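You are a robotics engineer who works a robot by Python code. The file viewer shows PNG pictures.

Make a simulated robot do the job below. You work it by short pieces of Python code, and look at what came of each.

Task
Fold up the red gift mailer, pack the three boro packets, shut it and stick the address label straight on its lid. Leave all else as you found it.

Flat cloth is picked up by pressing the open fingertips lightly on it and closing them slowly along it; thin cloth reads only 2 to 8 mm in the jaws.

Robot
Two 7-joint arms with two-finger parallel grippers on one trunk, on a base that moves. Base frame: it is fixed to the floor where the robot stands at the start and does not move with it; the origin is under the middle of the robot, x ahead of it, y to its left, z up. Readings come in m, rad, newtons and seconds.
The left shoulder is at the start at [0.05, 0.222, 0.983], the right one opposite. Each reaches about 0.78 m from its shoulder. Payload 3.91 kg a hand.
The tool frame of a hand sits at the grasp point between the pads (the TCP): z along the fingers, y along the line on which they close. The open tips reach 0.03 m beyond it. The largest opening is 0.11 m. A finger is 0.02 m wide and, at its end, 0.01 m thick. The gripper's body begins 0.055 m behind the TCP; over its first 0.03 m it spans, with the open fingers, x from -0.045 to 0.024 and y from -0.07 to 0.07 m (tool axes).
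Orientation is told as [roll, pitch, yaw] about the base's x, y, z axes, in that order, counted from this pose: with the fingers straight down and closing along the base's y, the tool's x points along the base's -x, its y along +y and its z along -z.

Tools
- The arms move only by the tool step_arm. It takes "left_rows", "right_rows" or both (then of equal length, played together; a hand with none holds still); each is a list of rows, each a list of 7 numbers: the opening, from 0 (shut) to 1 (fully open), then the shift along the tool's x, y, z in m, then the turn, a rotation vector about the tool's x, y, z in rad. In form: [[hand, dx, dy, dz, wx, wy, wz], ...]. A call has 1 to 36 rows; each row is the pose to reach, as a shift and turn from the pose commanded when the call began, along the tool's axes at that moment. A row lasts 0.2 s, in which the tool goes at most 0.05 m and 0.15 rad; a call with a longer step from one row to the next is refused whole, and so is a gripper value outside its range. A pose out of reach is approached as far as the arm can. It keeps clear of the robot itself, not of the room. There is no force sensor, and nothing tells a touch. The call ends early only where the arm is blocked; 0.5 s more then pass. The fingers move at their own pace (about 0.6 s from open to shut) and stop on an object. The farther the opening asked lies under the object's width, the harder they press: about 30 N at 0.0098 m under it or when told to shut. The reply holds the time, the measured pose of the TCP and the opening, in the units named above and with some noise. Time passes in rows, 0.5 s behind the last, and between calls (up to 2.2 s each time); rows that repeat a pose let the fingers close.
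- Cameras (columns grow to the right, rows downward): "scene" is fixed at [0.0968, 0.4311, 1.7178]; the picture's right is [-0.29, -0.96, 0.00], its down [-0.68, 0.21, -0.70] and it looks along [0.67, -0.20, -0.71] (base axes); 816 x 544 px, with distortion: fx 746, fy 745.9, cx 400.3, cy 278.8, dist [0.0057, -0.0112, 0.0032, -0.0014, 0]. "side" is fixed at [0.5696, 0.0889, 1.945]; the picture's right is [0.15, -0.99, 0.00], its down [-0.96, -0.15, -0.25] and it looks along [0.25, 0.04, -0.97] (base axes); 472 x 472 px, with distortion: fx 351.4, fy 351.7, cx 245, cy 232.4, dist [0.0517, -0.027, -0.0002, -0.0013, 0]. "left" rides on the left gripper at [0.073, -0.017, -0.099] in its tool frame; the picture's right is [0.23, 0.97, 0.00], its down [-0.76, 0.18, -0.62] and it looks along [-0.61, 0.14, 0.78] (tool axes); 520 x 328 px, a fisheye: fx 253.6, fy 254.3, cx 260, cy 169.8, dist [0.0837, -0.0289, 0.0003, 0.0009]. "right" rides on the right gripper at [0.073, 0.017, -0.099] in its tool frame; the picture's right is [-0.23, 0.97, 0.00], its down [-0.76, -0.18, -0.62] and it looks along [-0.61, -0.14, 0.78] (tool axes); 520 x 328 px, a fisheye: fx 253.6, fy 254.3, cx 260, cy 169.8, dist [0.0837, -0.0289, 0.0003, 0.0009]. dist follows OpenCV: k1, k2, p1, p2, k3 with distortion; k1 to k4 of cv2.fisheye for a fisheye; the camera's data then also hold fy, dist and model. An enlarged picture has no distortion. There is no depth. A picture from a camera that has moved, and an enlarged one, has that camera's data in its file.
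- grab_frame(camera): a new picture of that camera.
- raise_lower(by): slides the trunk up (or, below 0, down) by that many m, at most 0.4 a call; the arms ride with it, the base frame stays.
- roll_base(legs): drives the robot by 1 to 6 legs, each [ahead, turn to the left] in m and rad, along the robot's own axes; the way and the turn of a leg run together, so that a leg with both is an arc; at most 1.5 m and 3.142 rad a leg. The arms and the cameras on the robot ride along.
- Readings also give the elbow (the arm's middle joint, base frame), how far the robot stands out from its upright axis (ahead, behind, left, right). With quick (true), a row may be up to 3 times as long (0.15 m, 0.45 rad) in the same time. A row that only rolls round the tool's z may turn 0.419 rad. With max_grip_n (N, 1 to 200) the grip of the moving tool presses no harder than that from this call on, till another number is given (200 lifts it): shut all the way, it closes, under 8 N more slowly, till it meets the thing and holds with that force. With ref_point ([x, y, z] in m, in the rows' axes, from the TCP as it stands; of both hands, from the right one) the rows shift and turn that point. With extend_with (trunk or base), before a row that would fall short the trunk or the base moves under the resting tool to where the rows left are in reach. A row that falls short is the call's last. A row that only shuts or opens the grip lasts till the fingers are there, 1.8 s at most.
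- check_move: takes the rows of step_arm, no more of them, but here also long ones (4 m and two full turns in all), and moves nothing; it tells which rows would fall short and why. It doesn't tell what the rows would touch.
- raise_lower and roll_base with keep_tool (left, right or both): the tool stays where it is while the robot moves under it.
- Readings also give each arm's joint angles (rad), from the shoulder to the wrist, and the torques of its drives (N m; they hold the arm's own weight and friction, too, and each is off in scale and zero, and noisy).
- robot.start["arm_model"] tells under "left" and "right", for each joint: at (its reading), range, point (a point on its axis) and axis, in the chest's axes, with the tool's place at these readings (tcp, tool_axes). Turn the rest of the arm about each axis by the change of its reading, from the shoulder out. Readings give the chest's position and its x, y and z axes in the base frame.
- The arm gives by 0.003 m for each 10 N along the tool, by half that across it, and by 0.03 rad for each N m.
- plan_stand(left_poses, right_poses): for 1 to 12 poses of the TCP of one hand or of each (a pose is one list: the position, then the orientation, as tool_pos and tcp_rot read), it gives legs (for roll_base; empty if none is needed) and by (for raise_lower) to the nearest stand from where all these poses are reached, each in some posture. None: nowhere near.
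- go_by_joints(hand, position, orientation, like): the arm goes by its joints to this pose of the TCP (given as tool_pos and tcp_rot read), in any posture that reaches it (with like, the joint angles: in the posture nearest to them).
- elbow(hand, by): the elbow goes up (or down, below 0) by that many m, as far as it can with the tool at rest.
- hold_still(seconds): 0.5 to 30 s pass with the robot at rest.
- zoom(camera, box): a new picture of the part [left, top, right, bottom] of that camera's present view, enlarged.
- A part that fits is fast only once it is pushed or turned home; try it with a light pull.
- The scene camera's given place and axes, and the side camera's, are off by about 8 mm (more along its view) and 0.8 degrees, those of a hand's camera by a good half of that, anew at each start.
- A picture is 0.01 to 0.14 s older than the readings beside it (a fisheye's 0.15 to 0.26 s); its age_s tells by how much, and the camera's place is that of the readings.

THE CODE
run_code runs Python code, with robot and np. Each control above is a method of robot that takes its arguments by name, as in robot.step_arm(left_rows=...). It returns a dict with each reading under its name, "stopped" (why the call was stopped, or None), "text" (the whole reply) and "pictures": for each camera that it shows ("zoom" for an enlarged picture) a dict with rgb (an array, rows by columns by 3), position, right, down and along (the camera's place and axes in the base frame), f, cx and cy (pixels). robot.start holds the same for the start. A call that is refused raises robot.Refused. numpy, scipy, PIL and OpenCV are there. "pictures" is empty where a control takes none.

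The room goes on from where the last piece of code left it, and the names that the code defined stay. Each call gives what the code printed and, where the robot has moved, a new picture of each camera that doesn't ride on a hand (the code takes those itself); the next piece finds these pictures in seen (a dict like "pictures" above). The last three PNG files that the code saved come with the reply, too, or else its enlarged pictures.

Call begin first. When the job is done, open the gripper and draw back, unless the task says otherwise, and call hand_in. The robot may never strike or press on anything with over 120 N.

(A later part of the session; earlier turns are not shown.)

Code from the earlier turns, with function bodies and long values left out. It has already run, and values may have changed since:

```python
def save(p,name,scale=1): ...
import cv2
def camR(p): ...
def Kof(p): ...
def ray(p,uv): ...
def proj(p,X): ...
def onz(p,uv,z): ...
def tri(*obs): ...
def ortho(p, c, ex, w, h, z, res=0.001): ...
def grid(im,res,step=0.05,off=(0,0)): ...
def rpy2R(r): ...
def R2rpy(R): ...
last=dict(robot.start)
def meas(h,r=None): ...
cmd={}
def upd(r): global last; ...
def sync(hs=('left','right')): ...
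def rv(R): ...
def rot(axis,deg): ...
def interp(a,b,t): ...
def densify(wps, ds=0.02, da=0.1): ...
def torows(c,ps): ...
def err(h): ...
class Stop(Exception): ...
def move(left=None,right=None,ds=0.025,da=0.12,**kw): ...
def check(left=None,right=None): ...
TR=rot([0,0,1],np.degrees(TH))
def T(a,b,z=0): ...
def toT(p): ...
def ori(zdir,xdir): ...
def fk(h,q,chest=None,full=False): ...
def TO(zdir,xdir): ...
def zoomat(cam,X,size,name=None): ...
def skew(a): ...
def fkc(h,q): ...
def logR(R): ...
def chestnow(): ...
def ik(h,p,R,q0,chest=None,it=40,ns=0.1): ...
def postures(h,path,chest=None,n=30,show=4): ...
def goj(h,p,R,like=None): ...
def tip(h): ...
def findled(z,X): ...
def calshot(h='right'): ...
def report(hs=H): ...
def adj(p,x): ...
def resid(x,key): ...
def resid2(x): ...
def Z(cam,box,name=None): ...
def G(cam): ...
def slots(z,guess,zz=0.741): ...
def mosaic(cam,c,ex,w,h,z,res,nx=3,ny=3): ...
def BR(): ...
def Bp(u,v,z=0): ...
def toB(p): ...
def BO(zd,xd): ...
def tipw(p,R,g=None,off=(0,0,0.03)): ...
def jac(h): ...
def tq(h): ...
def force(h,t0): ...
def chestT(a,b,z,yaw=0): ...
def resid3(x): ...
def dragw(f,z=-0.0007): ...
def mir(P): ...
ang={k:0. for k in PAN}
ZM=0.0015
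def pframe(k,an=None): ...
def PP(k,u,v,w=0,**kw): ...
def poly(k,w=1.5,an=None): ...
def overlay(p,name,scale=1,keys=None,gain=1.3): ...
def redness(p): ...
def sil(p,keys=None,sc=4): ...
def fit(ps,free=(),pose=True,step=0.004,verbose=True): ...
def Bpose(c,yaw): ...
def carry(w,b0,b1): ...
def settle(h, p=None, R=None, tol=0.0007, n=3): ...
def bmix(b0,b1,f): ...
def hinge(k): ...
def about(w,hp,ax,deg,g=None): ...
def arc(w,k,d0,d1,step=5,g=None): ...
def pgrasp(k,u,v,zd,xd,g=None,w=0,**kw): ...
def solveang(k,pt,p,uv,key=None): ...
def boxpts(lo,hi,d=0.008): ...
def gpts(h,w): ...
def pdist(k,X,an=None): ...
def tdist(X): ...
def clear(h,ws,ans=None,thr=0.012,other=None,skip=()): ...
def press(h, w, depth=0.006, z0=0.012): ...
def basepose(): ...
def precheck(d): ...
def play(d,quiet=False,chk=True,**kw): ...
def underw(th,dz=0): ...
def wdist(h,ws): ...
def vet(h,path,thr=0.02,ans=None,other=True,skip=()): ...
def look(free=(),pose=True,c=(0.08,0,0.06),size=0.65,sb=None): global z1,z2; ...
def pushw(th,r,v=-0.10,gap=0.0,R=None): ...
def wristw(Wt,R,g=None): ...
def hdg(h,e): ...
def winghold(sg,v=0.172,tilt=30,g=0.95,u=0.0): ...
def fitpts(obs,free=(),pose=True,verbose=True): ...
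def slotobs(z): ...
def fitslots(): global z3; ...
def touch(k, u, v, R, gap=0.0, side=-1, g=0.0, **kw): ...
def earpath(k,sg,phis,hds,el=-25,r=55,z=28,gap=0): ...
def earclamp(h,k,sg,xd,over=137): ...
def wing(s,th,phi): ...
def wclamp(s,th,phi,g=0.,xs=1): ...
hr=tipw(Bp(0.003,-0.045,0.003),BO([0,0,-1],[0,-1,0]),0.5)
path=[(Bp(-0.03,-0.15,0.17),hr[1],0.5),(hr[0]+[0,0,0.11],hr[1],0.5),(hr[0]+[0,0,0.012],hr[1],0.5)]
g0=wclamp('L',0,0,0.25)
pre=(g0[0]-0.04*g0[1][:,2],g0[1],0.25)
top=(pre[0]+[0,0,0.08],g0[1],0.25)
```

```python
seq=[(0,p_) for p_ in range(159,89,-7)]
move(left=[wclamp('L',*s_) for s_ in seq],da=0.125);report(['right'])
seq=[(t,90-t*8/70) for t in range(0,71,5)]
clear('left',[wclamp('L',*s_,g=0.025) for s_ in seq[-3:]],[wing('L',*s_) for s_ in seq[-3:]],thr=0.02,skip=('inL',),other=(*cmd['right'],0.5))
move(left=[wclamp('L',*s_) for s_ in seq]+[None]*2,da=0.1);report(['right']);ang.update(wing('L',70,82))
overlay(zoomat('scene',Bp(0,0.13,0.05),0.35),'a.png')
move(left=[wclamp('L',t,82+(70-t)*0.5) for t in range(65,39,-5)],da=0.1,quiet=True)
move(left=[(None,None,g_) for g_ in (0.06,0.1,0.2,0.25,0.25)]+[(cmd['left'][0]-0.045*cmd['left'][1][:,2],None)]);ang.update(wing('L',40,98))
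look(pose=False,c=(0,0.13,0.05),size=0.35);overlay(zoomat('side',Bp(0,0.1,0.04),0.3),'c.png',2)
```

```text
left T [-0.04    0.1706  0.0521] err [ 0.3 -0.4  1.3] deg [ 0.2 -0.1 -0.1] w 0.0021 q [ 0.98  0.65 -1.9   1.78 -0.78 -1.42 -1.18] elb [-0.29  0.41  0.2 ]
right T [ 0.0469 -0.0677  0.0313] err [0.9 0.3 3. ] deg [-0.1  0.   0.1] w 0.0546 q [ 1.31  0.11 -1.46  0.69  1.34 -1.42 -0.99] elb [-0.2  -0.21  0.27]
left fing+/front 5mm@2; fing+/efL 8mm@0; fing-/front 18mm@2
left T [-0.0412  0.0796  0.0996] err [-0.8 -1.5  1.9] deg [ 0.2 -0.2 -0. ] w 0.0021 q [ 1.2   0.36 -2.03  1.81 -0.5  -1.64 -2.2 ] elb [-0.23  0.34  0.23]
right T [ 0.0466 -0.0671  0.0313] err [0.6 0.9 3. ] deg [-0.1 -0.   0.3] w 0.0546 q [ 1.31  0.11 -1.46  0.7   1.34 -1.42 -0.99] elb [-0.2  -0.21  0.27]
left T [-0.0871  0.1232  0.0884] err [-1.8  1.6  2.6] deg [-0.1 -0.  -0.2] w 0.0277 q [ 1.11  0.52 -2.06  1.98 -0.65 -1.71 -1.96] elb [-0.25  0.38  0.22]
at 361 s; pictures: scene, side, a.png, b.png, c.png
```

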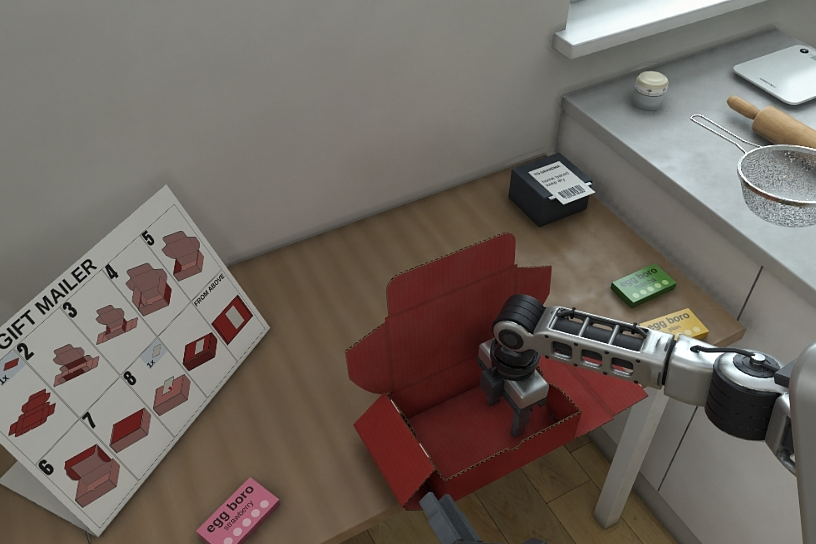

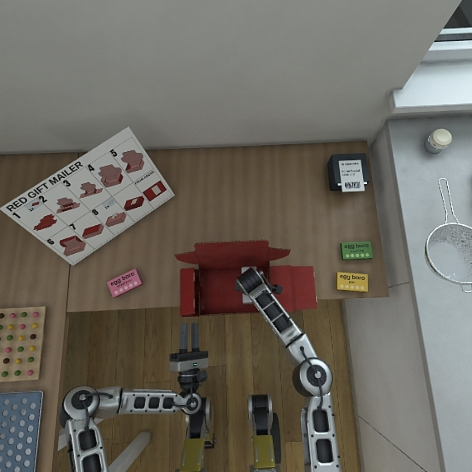

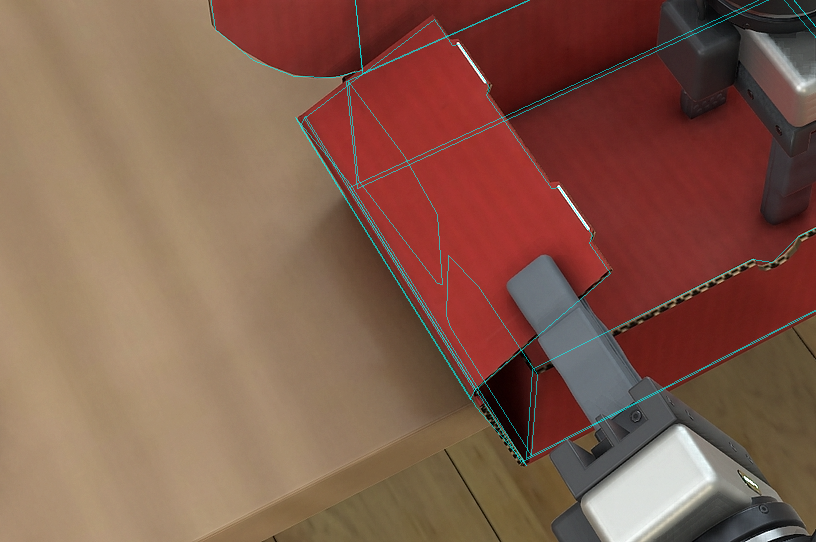

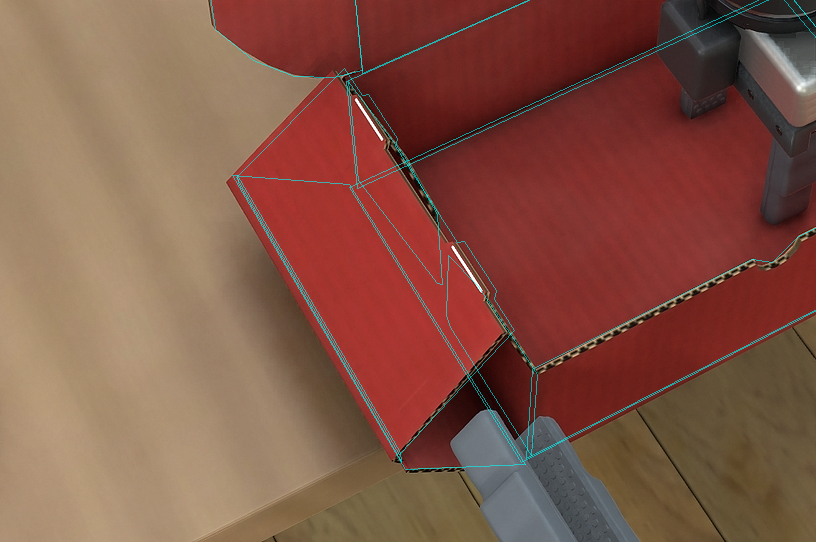

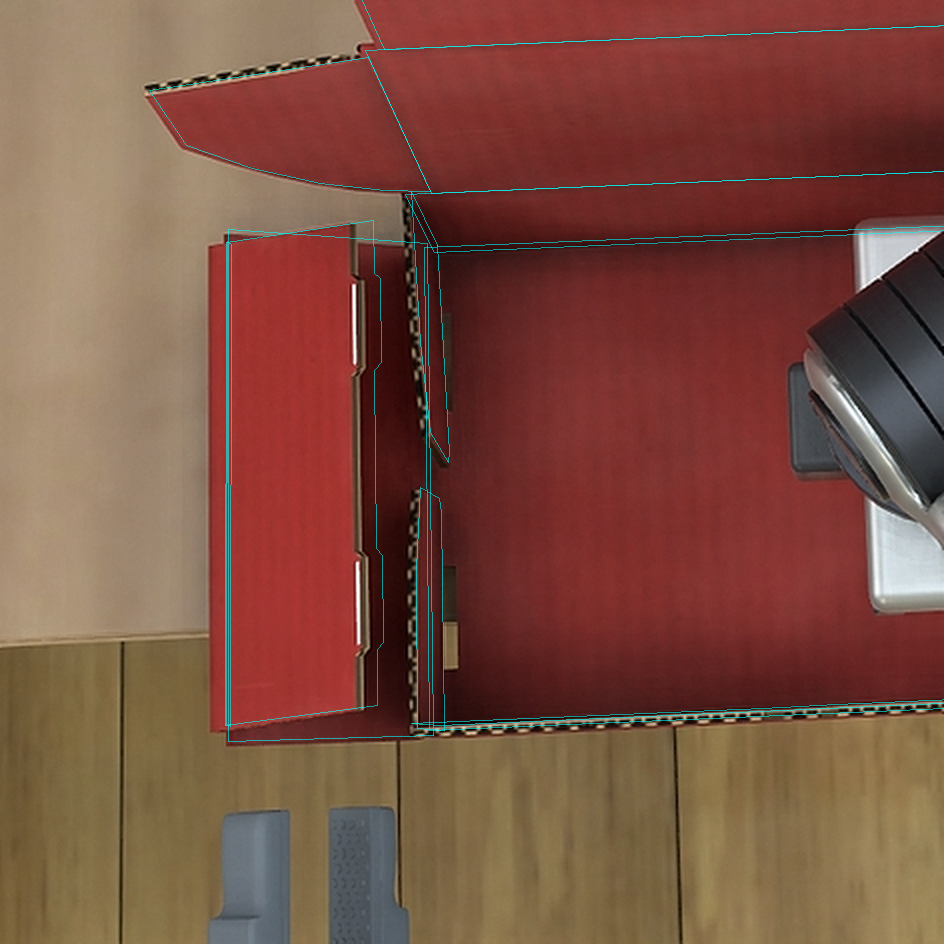

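```python
zz=zoomat('side',Bp(0,0.1,0.04),0.3)
zr=zoomat('side',Bp(0,-0.22,0.0),0.27)
def blobs(z,thr=170):
    m=(z['rgb'].min(2)>thr).astype(np.uint8);n,lab,st,ce=cv2.connectedComponentsWithStats(m);return [(ce[i],st[i,4]) for i in range(1,n) if st[i,4]>15]
def tabobs(s,z,tol=0.012):
    sg=1 if s=='L' else -1;bl=blobs(z,150);o=[]
    for u in (-40.3,40.3):
        X=PP('in'+s,u,sg*270.3,1.4);q=proj(z,X)[0];sc=z['f']/np.linalg.norm(X-z['position']);c=[b for b,a in bl if np.linalg.norm(b-q)<tol*sc]
        if c:o.append(('in'+s,(u,sg*270.3,1.4),z,c[0]))
    return o
obs=tabobs('R',zr)+[('base',(-56,109.8,1.4),zz,(458/2,669/2)),('base',(-24.3,109.8,1.4),zz,(456/2,567/2)),('outL',(-78,191.8,0),zz,(228/2,744/2)),('outL',(78,191.8,0),zz,(225/2,235/2)),('spL',(-73.2,198.4,0),zz,(211/2,731/2)),('inL',(-70.7,268.7,0),zz,(362/2,708/2)),('inL',(70.7,268.7,0),zz,(353/2,225/2))]
ang.update(spL=20,inL=80);fitpts(obs,['outL','spL','inL'])
def strad(s,th,w,r,gap=0.,u=0.,tilt=None):
    sg=1 if s=='L' else -1;t=np.radians(th);d=np.array([0,sg*np.cos(t),np.sin(t)]);m=np.array([0,sg*np.sin(t),-np.cos(t)])
    c=np.array([u,sg*0.1183,ZM])+d*r/1000+m*(0.0014+gap-w/2000)
    return tipw(Bp(*c),BO(-d,[-1,0,0]),w/110)
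th0=ang['outL']
s0=strad('L',th0,56,100,gap=0.008);s1=strad('L',th0,56,66,gap=0.008)
seq=np.linspace(th0,90,11);ws=[strad('L',t,44,66) for t in seq]+[strad('L',90,40,30),strad('L',90,10,15)]
clear('left',[s0,s1]+ws[:-2],[{}]*2+[{'outL':t} for t in seq],thr=0.015,other=(*cmd['right'],0.5))
clear('left',ws[-2:],[wing('L',90,180)]*2,thr=0.015,other=(*cmd['right'],0.5))
ps=postures('left',[(s0[0]+[0,0,0.06],s0[1]),s0]+ws)
```

```text
box [ 0.041  -0.0211] 0.29 {'outL': 39.9, 'spL': 11.7, 'inL': 85.7} res mm [-0.1 -0.4 -0.   0.4 -0.  -0.8 -0.  -0.7 -0.   0.8  0.1 -0.1  0.1 -0.1 -0.3  0.6  0.4  0.1]
left fing+/outL -0mm@2; fing-/inL 0mm@12; fing+/spL 0mm@6; fing+/inL 2mm@6; fing+/efL 7mm@12; fing+/ebL 8mm@12; fing-/ebL 15mm@7
left fing+/outL -0mm@0; fing-/ebL 0mm@1; fing-/inL 1mm@1; fing+/spL 1mm@0; fing-/spL 1mm@1; fing+/efL 3mm@0; fing-/efL 4mm@1; fing+/inL 7mm@0; fing+/ebL 7mm@1; fing-/outL 7mm@1; fing-/base 14mm@1; fing+/base 14mm@1
left margin 0.45 q0 [ 1.44  0.63 -1.54  0.97  2.38 -1.24  0.15] q1 [ 1.38  0.08 -1.61  0.73  1.48 -1.4   0.67] elbowT [-0.24  0.41  0.31] minz 0.26 
left margin 0.45 q0 [ 1.24  0.59 -1.1   0.97  2.02 -1.38  0.25] q1 [ 1.35  0.08 -1.51  0.73  1.39 -1.44  0.67] elbowT [-0.24  0.4   0.27] minz 0.23 
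left margin 0.02 q0 [ 1.15  0.54 -0.87  0.97 -1.3   1.47 -2.85] q1 [ 1.37  0.08 -1.58  0.74 -1.69  1.41 -2.47] elbowT [-0.24  0.39  0.25] minz 0.22 
left margin 0.01 q0 [ 1.68  0.58 -2.08  0.97  2.85 -1.13 -0.05] q1 [ 1.4   0.08 -1.66  0.73  1.53 -1.38  0.67] elbowT [-0.23  0.4   0.36] minz 0.27
at 361 s; pictures: 483_zoom.png, 484_zoom.png
```

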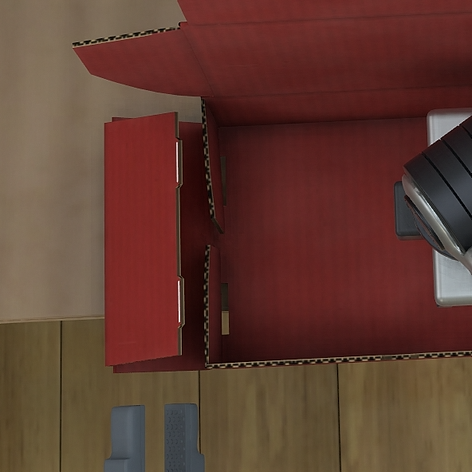

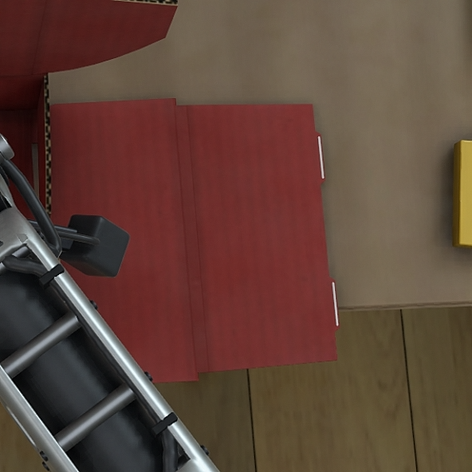

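```python
s0=strad('L',th0,50,105,gap=0.008);s1=strad('L',th0,44,74,gap=0.007)
v1=(Bp(-0.12,0.2,0.17),BO(hdg(-30,-30),[0,0,-1]),50/110)
v0=(cmd['left'][0]+TR@[-0.0,0.05,0.06],cmd['left'][1],50/110)
up0=(s0[0]+[0,0,0.07],s0[1],s0[2])
okk=vet('left',[v0,v1,up0,s0])
if not okk:
    v0b=(cmd['left'][0]+TR@[0.0,0.05,0.07],BO([1,0,0],[0,1,0]),50/110)
    okk=vet('left',[v0b,v1,up0,s0])
```

```text
wrist dist 0.277..0.548 33 | left clear
   precheck (33 rows): left hand would fall short: row 15, 16, 17, 18, 19, 20, 21, 22, 23, 24, 25 (row 15: joint 3, 7 at its end (1 is at the shoulder); short by 0.003 m and 0.157 rad; another posture of the arm reaches the last pose; with extend_with the robot looks for a place from which the rows are in reach)
wrist dist 0.260..0.548 39 | left fing+/front 17mm@0; fing+/efL 17mm@0
  reach ok
at 361 s; pictures: scene, side
```

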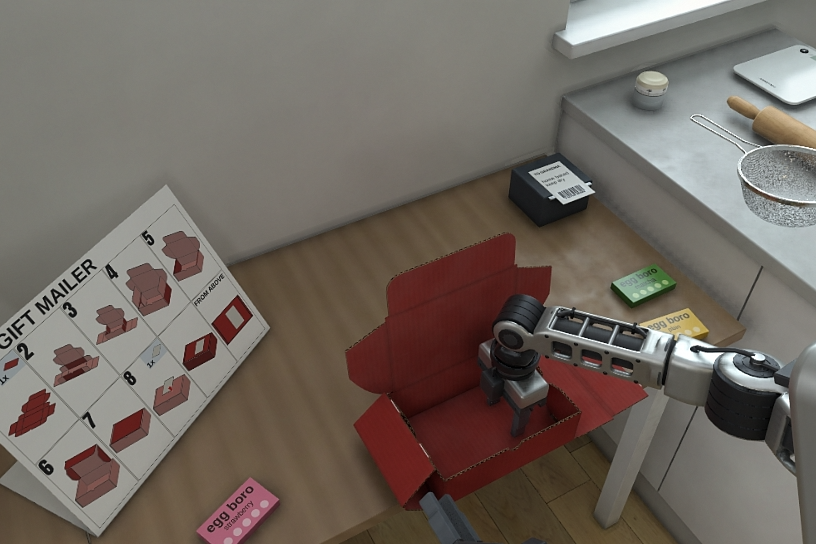

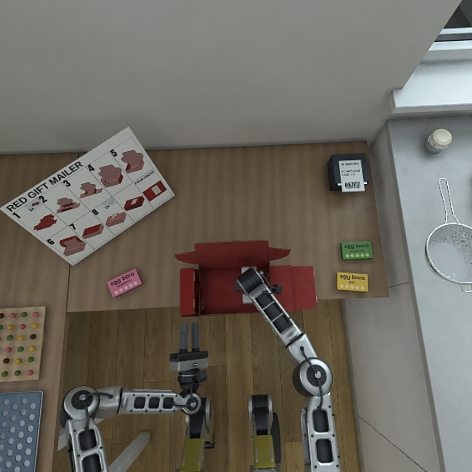

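```python
move(left=[v0b,v1,up0,s0]);sync(['left']);move(left=[s0],quiet=True)
s1=strad('L',th0,36,78,gap=0.005);s2=strad('L',th0,36,68,gap=0.003)
move(left=[s1,s2],ds=0.006,quiet=True);print(settle('left',s2[0]))
save(G('left'),'a.png',1.6)
seq=np.linspace(th0,84,12)
move(left=[strad('L',t,36,68) for t in seq],ds=0.008,da=0.07);report(['right'])
ang.update(outL=84,spL=25,inL=92)
look(pose=False,c=(0,0.1,0.05),size=0.35);save(G('left'),'c.png',1.6)
```

```text
left T [0.0387 0.1907 0.0998] err [-1.2 -0.1 -0.3] deg [ 0.1 -0.3 -0.3] w 0.0497 q [ 1.09  0.52 -0.94  0.87  1.88 -1.4   0.14] elb [-0.24  0.38  0.23]
[ 1.3392 -1.1263 -1.386 ]
left T [0.0419 0.0921 0.1039] err [1.5 1.2 3.2] deg [-0.   0.1  0.2] w 0.036 q [ 1.39  0.15 -1.36  0.84  1.4  -1.52  0.68] elb [-0.19  0.27  0.3 ]
right T [ 0.0469 -0.067   0.0316] err [0.9 1.  3.3] deg [ 0.1 -0.1  0. ] w 0.0547 q [ 1.31  0.11 -1.46  0.69  1.34 -1.42 -0.98] elb [-0.2  -0.21  0.27]
at 378 s; pictures: scene, side, a.png, b.png, c.png
```

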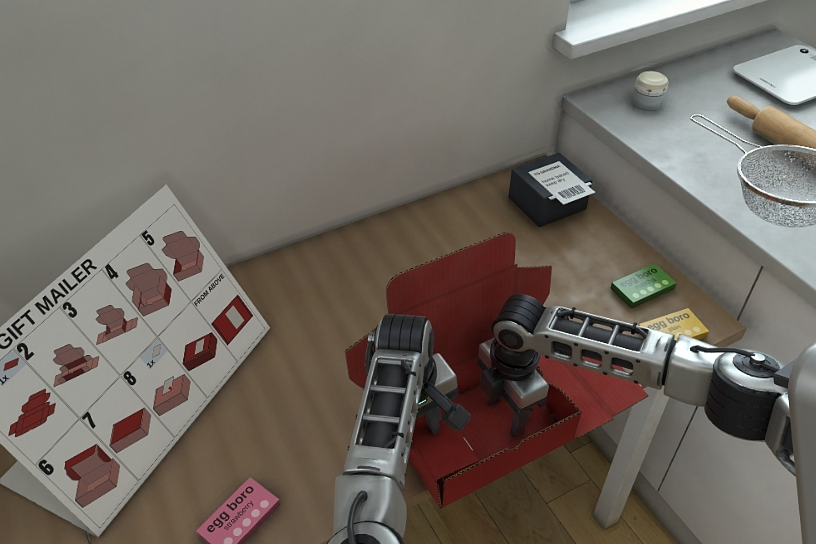

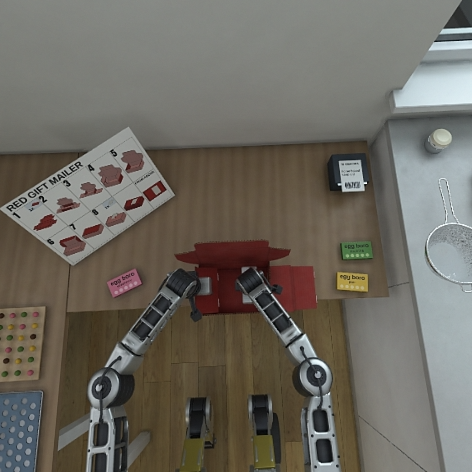

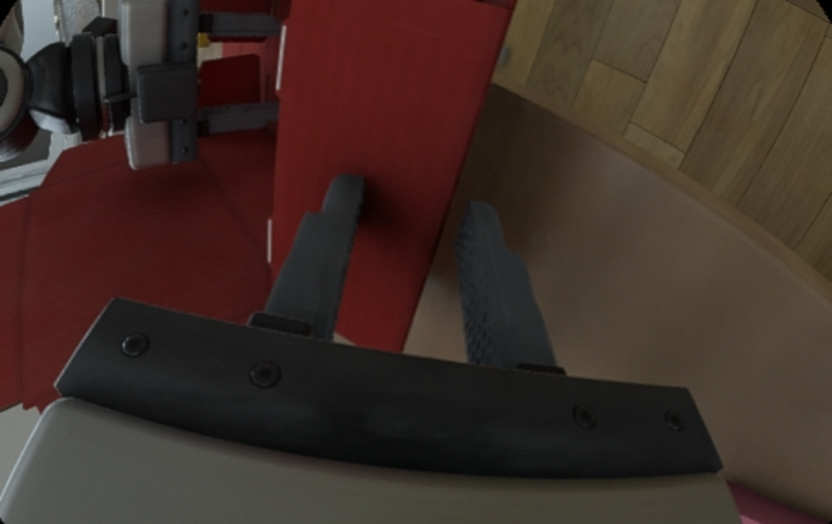

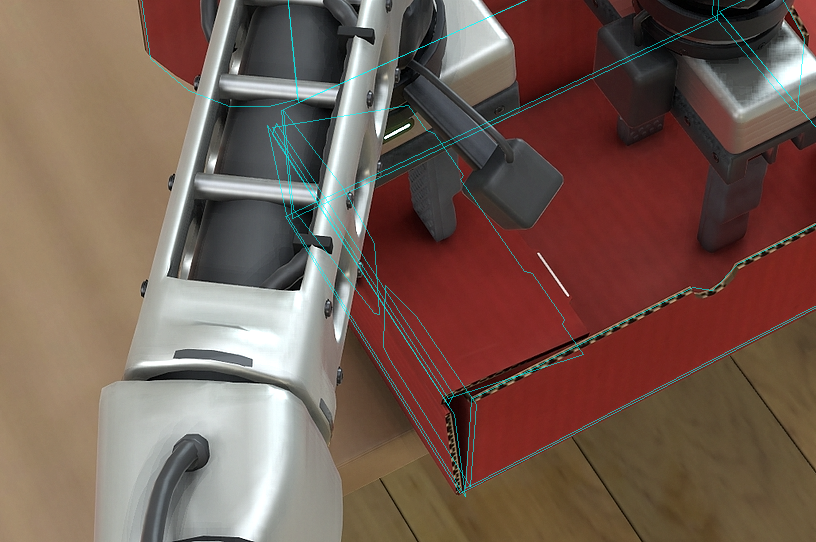

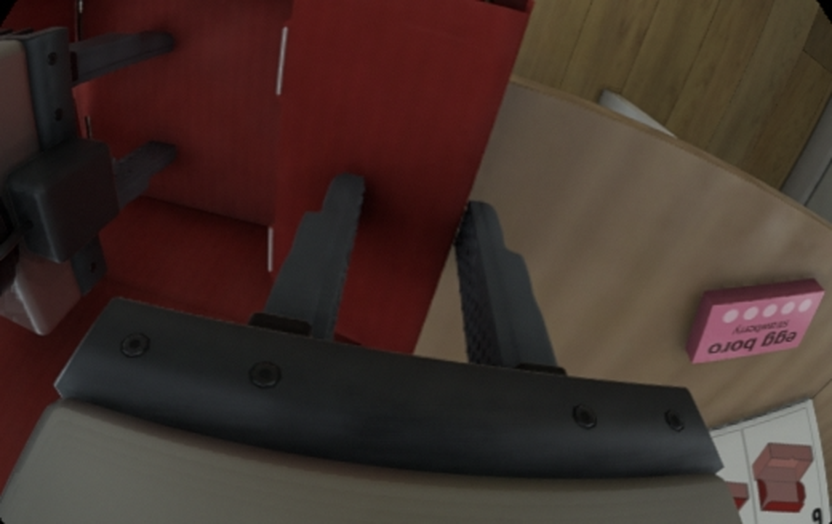

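```python
def sstep(s,h,w0,w1,r):
    # shift first, then close, so that the outer finger never runs ahead
    out=[]
    for w in np.linspace(w0,w1,int(np.ceil(abs(w0-w1)/4.5))+1)[1:]:
        x=strad(s,90,w,r);out+=[(x[0],x[1],None),x]
    return out
move(left=[strad('L',87,36,67),strad('L',90,36,66),strad('L',90,36,52)],ds=0.004,da=0.05);report(['right'])
save(G('left'),'a.png',1.6)
move(left=sstep('L','left',36,23,52)+[strad('L',90,23,38)],ds=0.004);report(['right'])
ang.update(outL=90,spL=50,inL=105)
look(pose=False,c=(0,0.1,0.05),size=0.3);save(G('left'),'c.png',1.6)
```

```text
left T [0.0419 0.0809 0.0865] err [1.4 0.3 3. ] deg [-0.1 -0.   0.1] w 0.0365 q [ 1.38  0.06 -1.41  0.74  1.34 -1.53  0.68] elb [-0.19  0.25  0.29]
right T [ 0.0469 -0.067   0.0316] err [0.9 1.  3.3] deg [ 0.1 -0.1  0. ] w 0.0547 q [ 1.31  0.11 -1.46  0.69  1.34 -1.42 -0.98] elb [-0.2  -0.21  0.27]
left T [0.0404 0.087  0.0736] err [-0.  -0.1  4.1] deg [ 0.  0. -0.] w 0.0235 q [ 1.37  0.07 -1.45  0.74  1.36 -1.5   0.68] elb [-0.2   0.25  0.29]
right T [ 0.0469 -0.0671  0.0316] err [0.9 0.9 3.3] deg [ 0.1 -0.1  0. ] w 0.0547 q [ 1.31  0.11 -1.46  0.69  1.34 -1.42 -0.98] elb [-0.2  -0.21  0.27]
at 384 s; pictures: scene, side, a.png, b.png, c.png
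```

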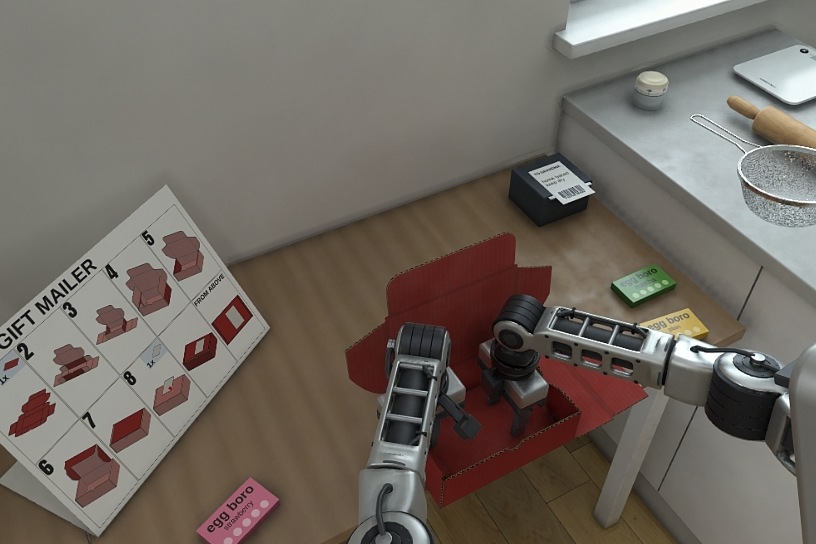

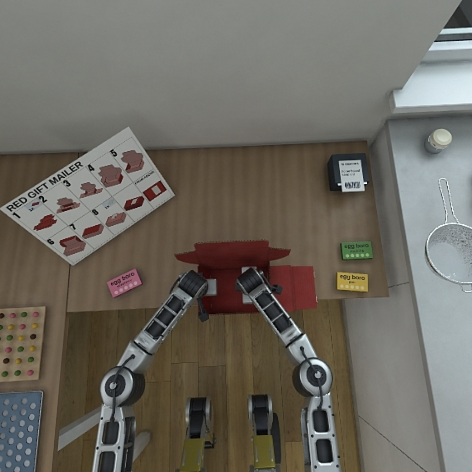

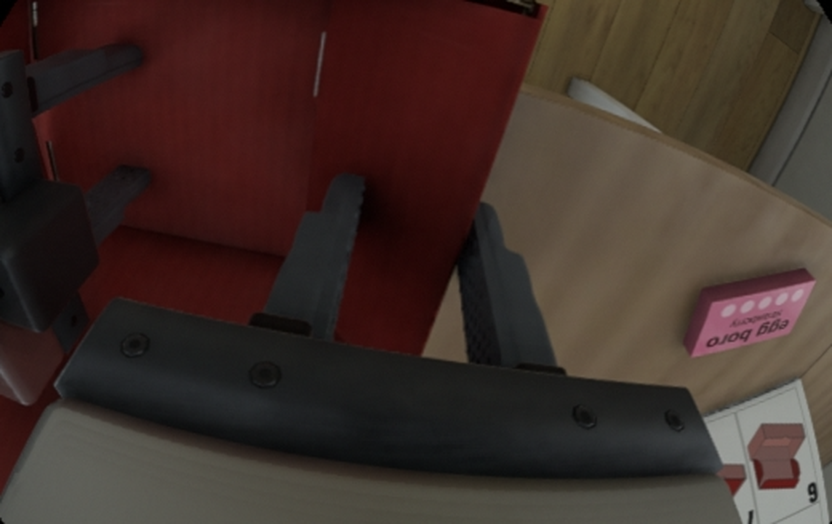

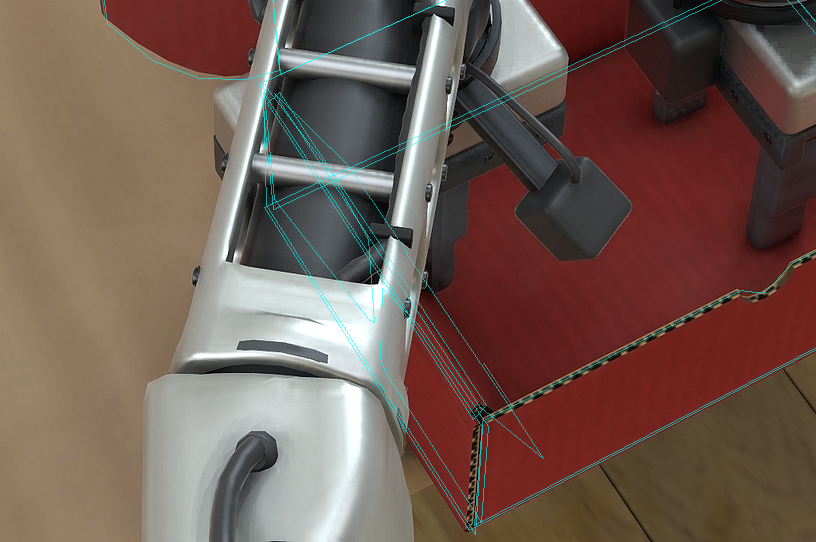

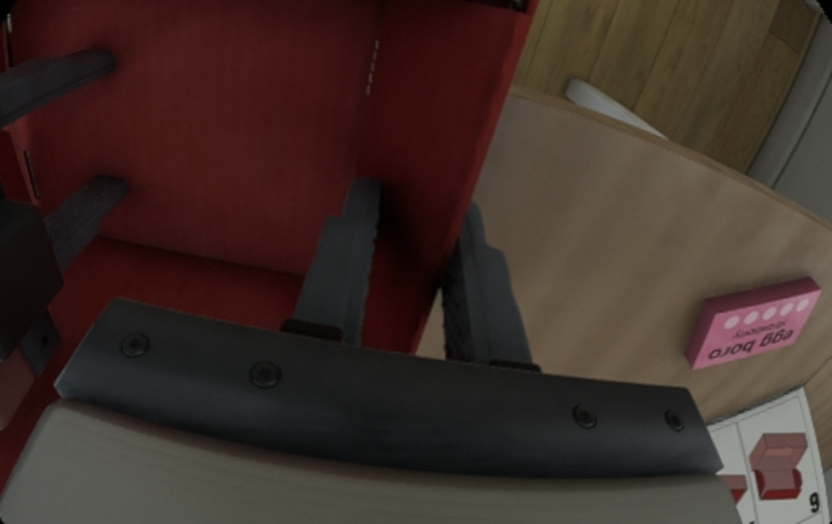

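```python
move(left=sstep('L','left',23,15,38)+[strad('L',90,15,20)],ds=0.004,max_grip_n=30);report(['right'])
x=strad('L',90,9.5,20)
move(left=[(x[0],x[1],None),(None,None,0.09),(None,None,0.0),None,None,None]);report(['right'])
save(G('left'),'a.png',1.6)
ang.update(outL=90,spL=75,inL=105)
z1=zoomat('scene',Bp(-0.06,0.115,0.05),0.2);overlay(z1,'b.png',keys=[])
```

```text
left T [0.0422 0.0911 0.0564] err [ 1.8 -0.1  4.9] deg [-0.1 -0.  -0.1] w 0.0163 q [ 1.34  0.07 -1.45  0.72  1.35 -1.47  0.66] elb [-0.2   0.25  0.28]
right T [ 0.0468 -0.0671  0.0316] err [0.8 0.9 3.3] deg [ 0.1 -0.1  0. ] w 0.0548 q [ 1.31  0.11 -1.46  0.69  1.34 -1.42 -0.98] elb [-0.2  -0.21  0.27]
left T [0.0412 0.0945 0.0535] err [0.8 0.7 2. ] deg [0.2 0.1 0.1] w 0.0083 q [ 1.34  0.08 -1.46  0.73  1.34 -1.47  0.66] elb [-0.2   0.25  0.28]
right T [ 0.0468 -0.0671  0.0316] err [0.8 0.9 3.3] deg [ 0.1 -0.1  0. ] w 0.0548 q [ 1.31  0.11 -1.46  0.7   1.34 -1.42 -0.98] elb [-0.2  -0.21  0.27]
at 388 s; pictures: scene, side, a.png, b.png
```

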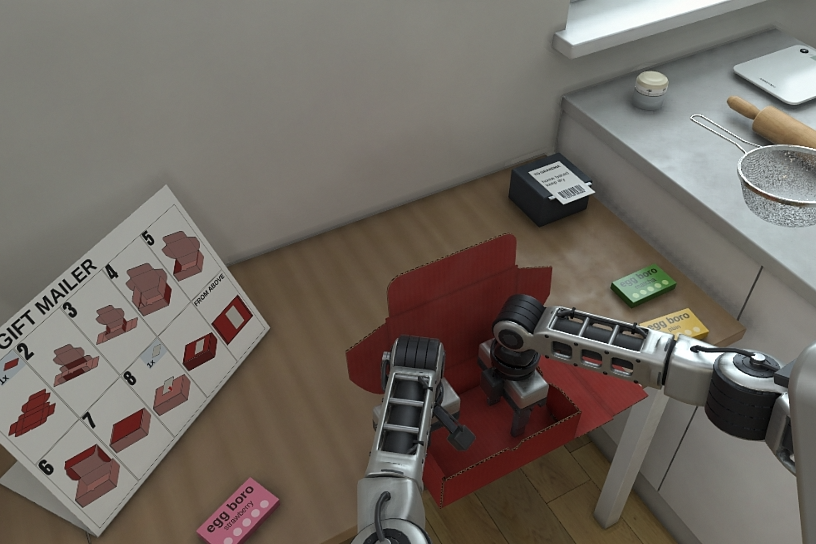

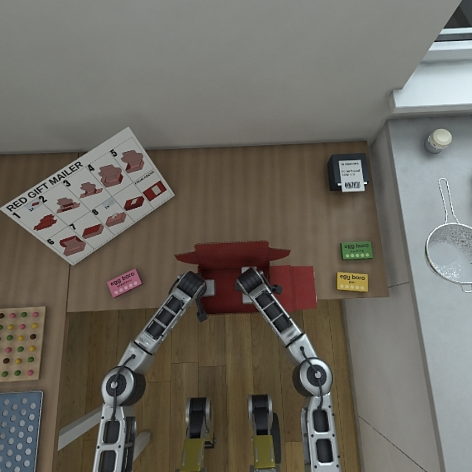

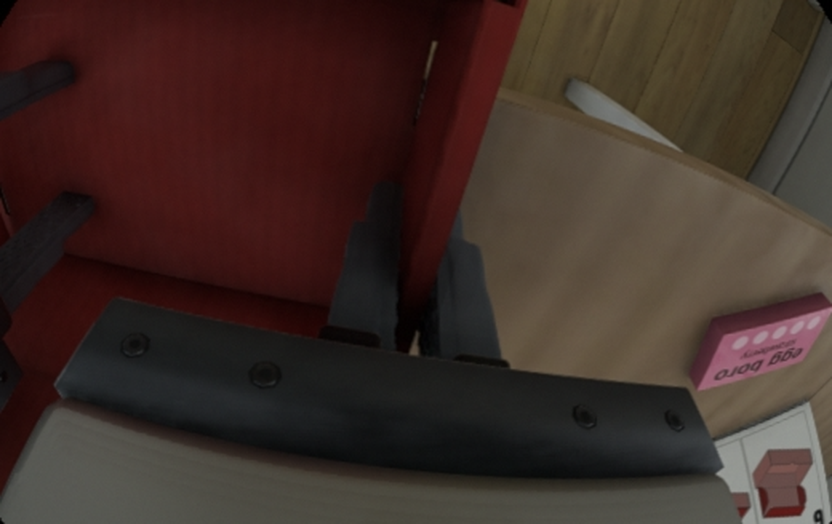

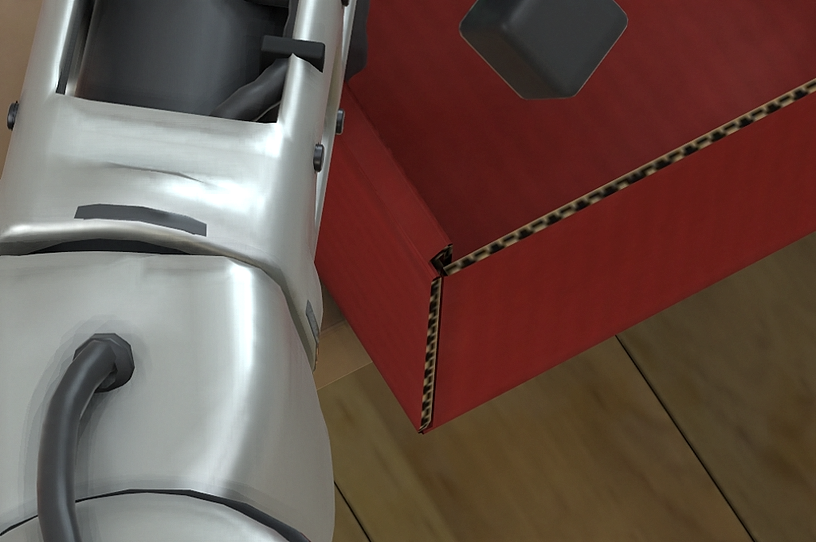

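```python
def bright(p,name,g=2.2,sc=1):
    im=(255*np.clip(p['rgb']/255.*g,0,1)**0.8).astype(np.uint8);save({'rgb':im},name,sc)
bright(Z('left',[225,0,335,110]),'a.png')
pr=G('right');bright(pr,'b.png',1.5,1.6)
print(proj(pr,[Bp(-0.04,0.11,0.003),Bp(0.04,0.11,0.003)]))
z1=zoomat('scene',Bp(-0.07,0.115,0.07),0.09);bright(z1,'c.png',1.5)
```

```text
[[341.8698 261.4485]
 [262.7544 273.169 ]]
at 388 s; pictures: a.png, b.png, c.png
```

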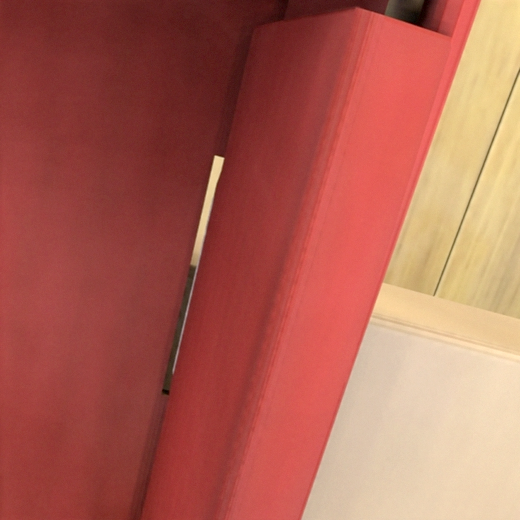

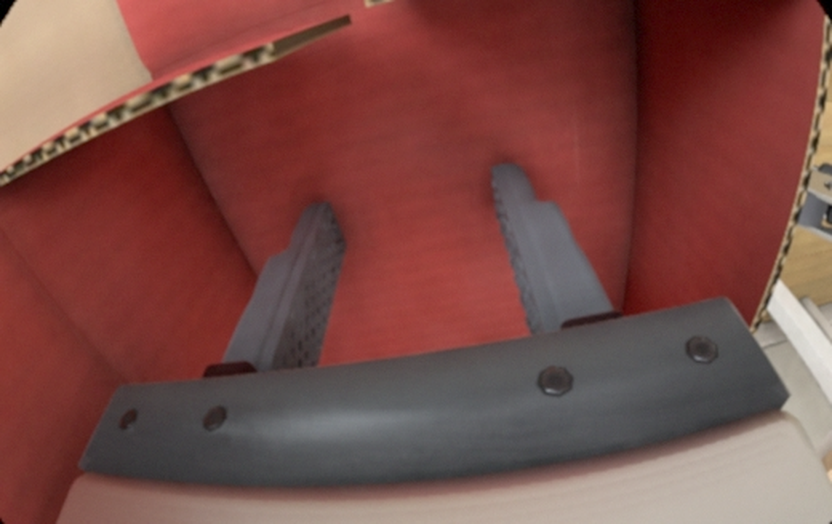

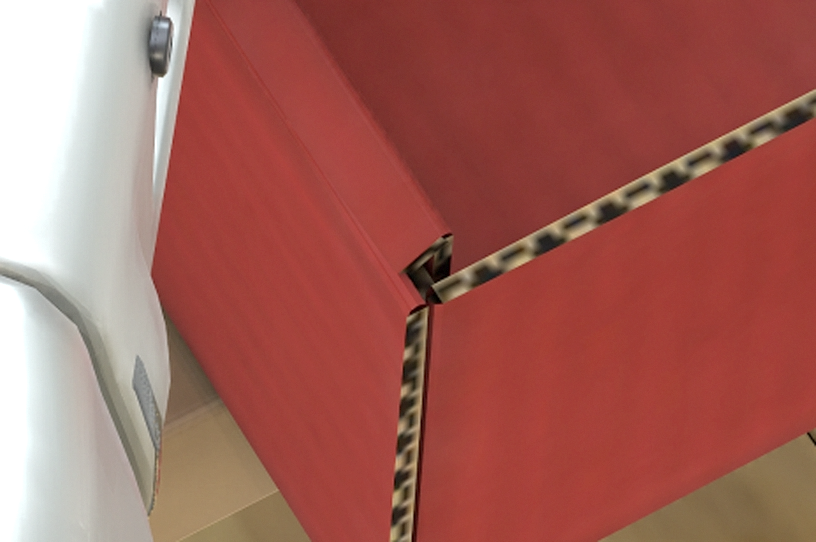

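```python
t0=tq('left')
move(left=[(None,None,0.0)]*3,max_grip_n=16,quiet=True);t0=tq('left');print(last['left_width'])
for r_ in (16,12,8,5):
    x=strad('L',90,9.5,r_);move(left=[(x[0],x[1],0.0),None],ds=0.003,quiet=True)
    print(r_,'tip z',toB(tip('left'))[2].round(4),'F',(force('left',t0)@TR).round(1),last['left_width'])
bright(Z('left',[225,0,335,110]),'a.png')
z1=zoomat('scene',Bp(-0.07,0.115,0.07),0.09);bright(z1,'c.png',1.5)
```

```text
0.0088
16 tip z 0.0234 F [-0.   1.1  9.1] 0.0088
12 tip z 0.0234 F [-0.7  1.3 14.1] 0.0088
8 tip z 0.0233 F [-3.   2.4 22.5] 0.0089
5 tip z 0.0214 F [-5.1  2.9 28. ] 0.009
at 392 s; pictures: scene, side, a.png, c.png
```

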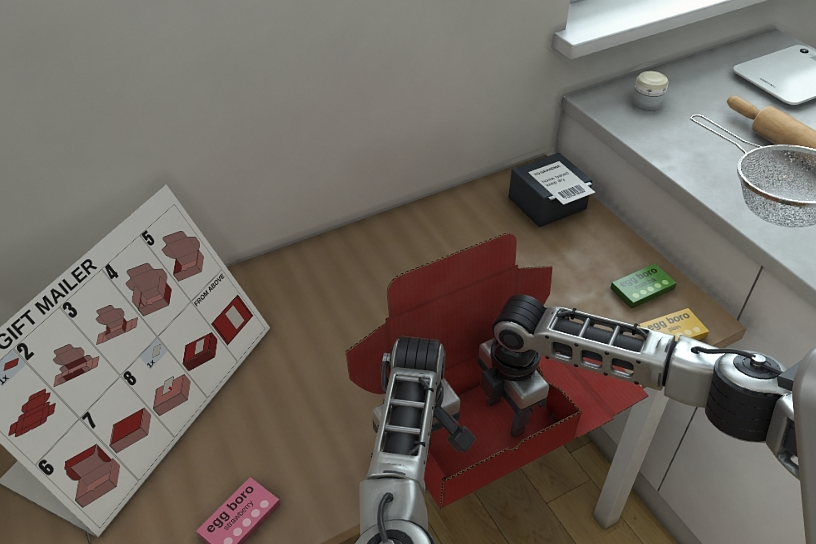

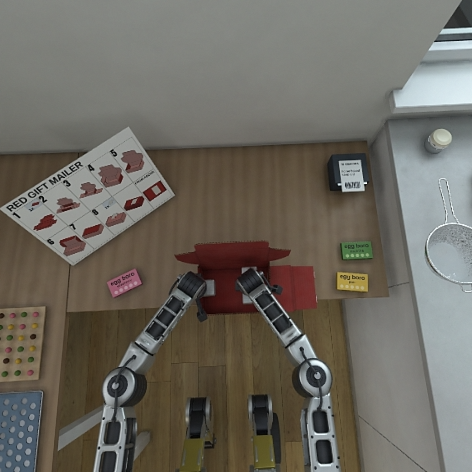

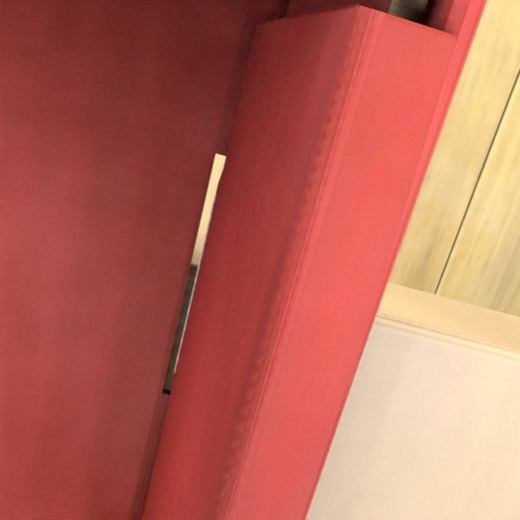

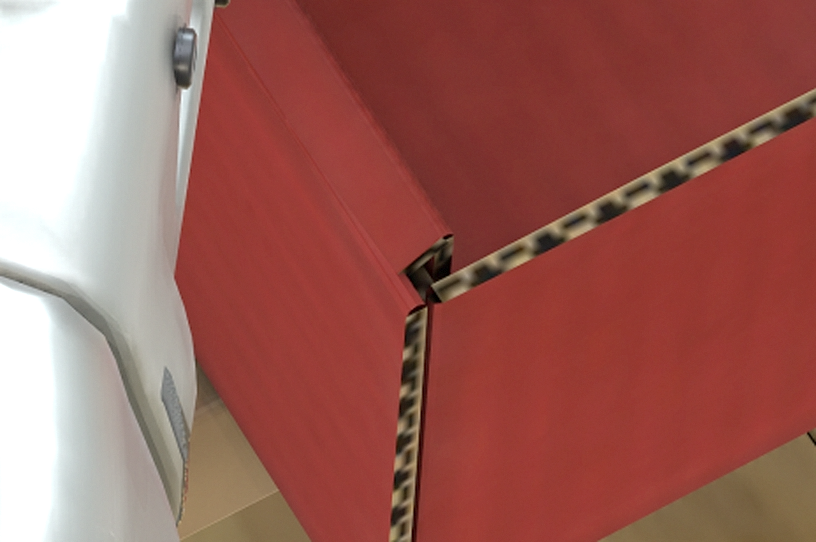

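```python
x=strad('L',90,9.5,18);move(left=[(x[0],x[1],0.0)],ds=0.004,quiet=True)
x=strad('L',90,16,18);move(left=[(None,None,0.11),(None,None,x[2]),x,None,None],max_grip_n=200)
bright(Z('left',[225,0,335,110]),'a.png')
z1=zoomat('scene',Bp(-0.07,0.115,0.07),0.09);bright(z1,'c.png',1.5)
```

```text
left T [0.0424 0.091  0.0516] err [2.  0.4 2.1] deg [0.2 0.2 0.1] w 0.0157 q [ 1.34  0.06 -1.44  0.7   1.34 -1.47  0.65] elb [-0.2   0.25  0.28]
at 394 s; pictures: scene, side, a.png, c.png
```

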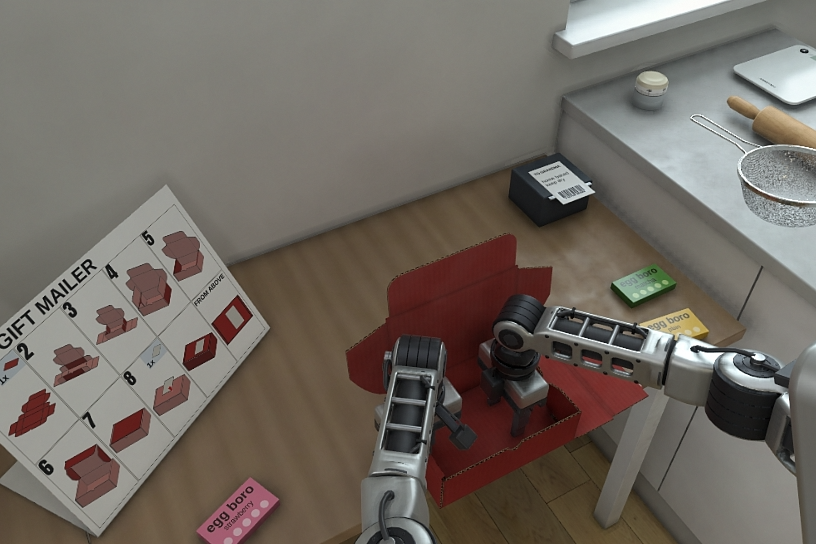

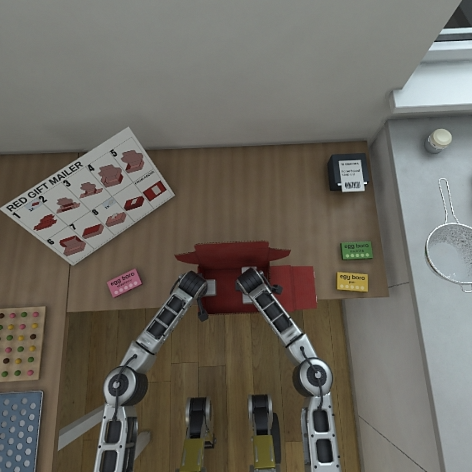

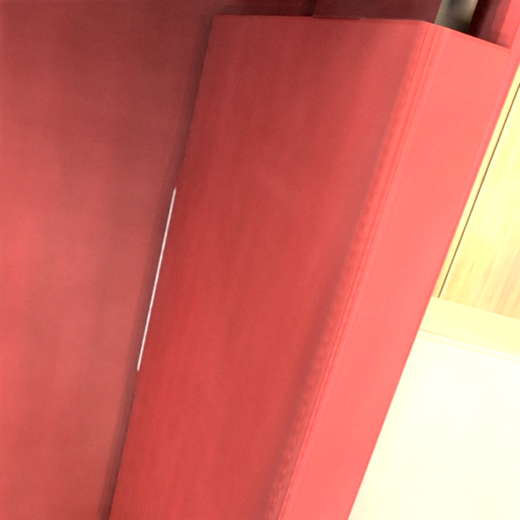

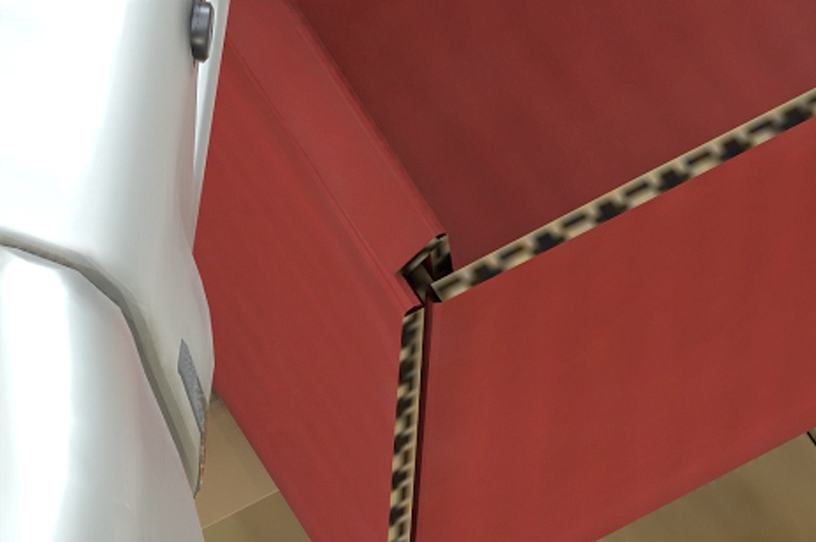

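```python
def palm(s,w,u,z,beta,g=None):
    sg=1 if s=='L' else -1;b=np.radians(beta)
    return tipw(Bp(u,sg*(0.1197-w/2000),z),BO([np.sin(b),0,-np.cos(b)],[-1,0,0]),w/110 if g is None else g)
ang.update(outL=90,spL=62,inL=112)
path=[palm('L',16,0.01,0.035,20),palm('L',16,0.03,0.042,42)]
vet('left',path,thr=0.015,skip=('outL','inL','efL','ebL'))
clear('left',[palm('L',9.5,0.03,0.029,42)],[wing('L',90,180)],thr=0.02,other=(*cmd['right'],0.5))
move(left=path,ds=0.006,da=0.06)
x=palm('L',9.5,0.03,0.042,42);move(left=[(x[0],x[1],None)]+[(None,None,0.)]*6,max_grip_n=5)
t0=tq('left')
for z in np.arange(0.040,0.019,-0.003):
    move(left=[palm('L',9.5,0.03,z,42,0.),None],ds=0.003,quiet=True);F=force('left',t0)@TR
    print('%.3f'%z,'tip',toB(tip('left')).round(4),'F',F.round(1),last['left_width'])
    if F[2]>32: break
bright(G('left'),'a.png',1.6,1.6)
z1=zoomat('scene',Bp(-0.05,0.115,0.07),0.15);bright(z1,'c.png',1.5)
```

```text
wrist dist 0.464..0.542 6 | left fing+/spL 0mm@4; fing-/spL 7mm@1; body/spL 9mm@5
  reach ok
left body/outL -1mm@0; body/spL -1mm@0; body/inL -1mm@0; fing-/ebL -0mm@0; fing+/outL -0mm@0; fing-/inL 0mm@0; fing+/spL 0mm@0; fing-/spL 0mm@0; fing+/efL 3mm@0; fing-/efL 4mm@0; fing+/ebL 5mm@0; body/efL 5mm@0; fing+/inL 7mm@0; fing-/outL 7mm@0; fing-/base 19mm@0; fing+/base 19mm@0
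left T [0.0507 0.0909 0.0658] err [0.4 0.2 1.5] deg [-0.   0.1 -0.2] w 0.0161 q [ 1.3   0.37 -1.64  1.46  0.61 -1.14  1.37] elb [-0.21  0.33  0.27]
left T [0.0503 0.0931 0.0661] err [-0.1 -0.8  1.8] deg [-0.3  0.1  0.1] w 0.0107 q [ 1.3   0.38 -1.64  1.47  0.6  -1.13  1.37] elb [-0.21  0.34  0.27]
0.040 tip [0.0299 0.1142 0.0437] F [-0.3 -1.   1.3] 0.0106
0.037 tip [0.0318 0.116  0.0411] F [-0.8  0.3  4.3] 0.0107
0.034 tip [0.0322 0.1148 0.0391] F [-1.2  1.3  7.5] 0.0093
0.031 tip [0.0306 0.115  0.037 ] F [-0.8  1.4  9.2] 0.0094
0.028 tip [0.031  0.1149 0.0333] F [-1.2  1.6  8.7] 0.0093
0.025 tip [0.0325 0.1147 0.0323] F [-1.9  2.3 10.8] 0.0093
0.022 tip [0.0324 0.1147 0.0306] F [-3.6  3.2 15.6] 0.0093
at 403 s; pictures: scene, side, a.png, c.png
```

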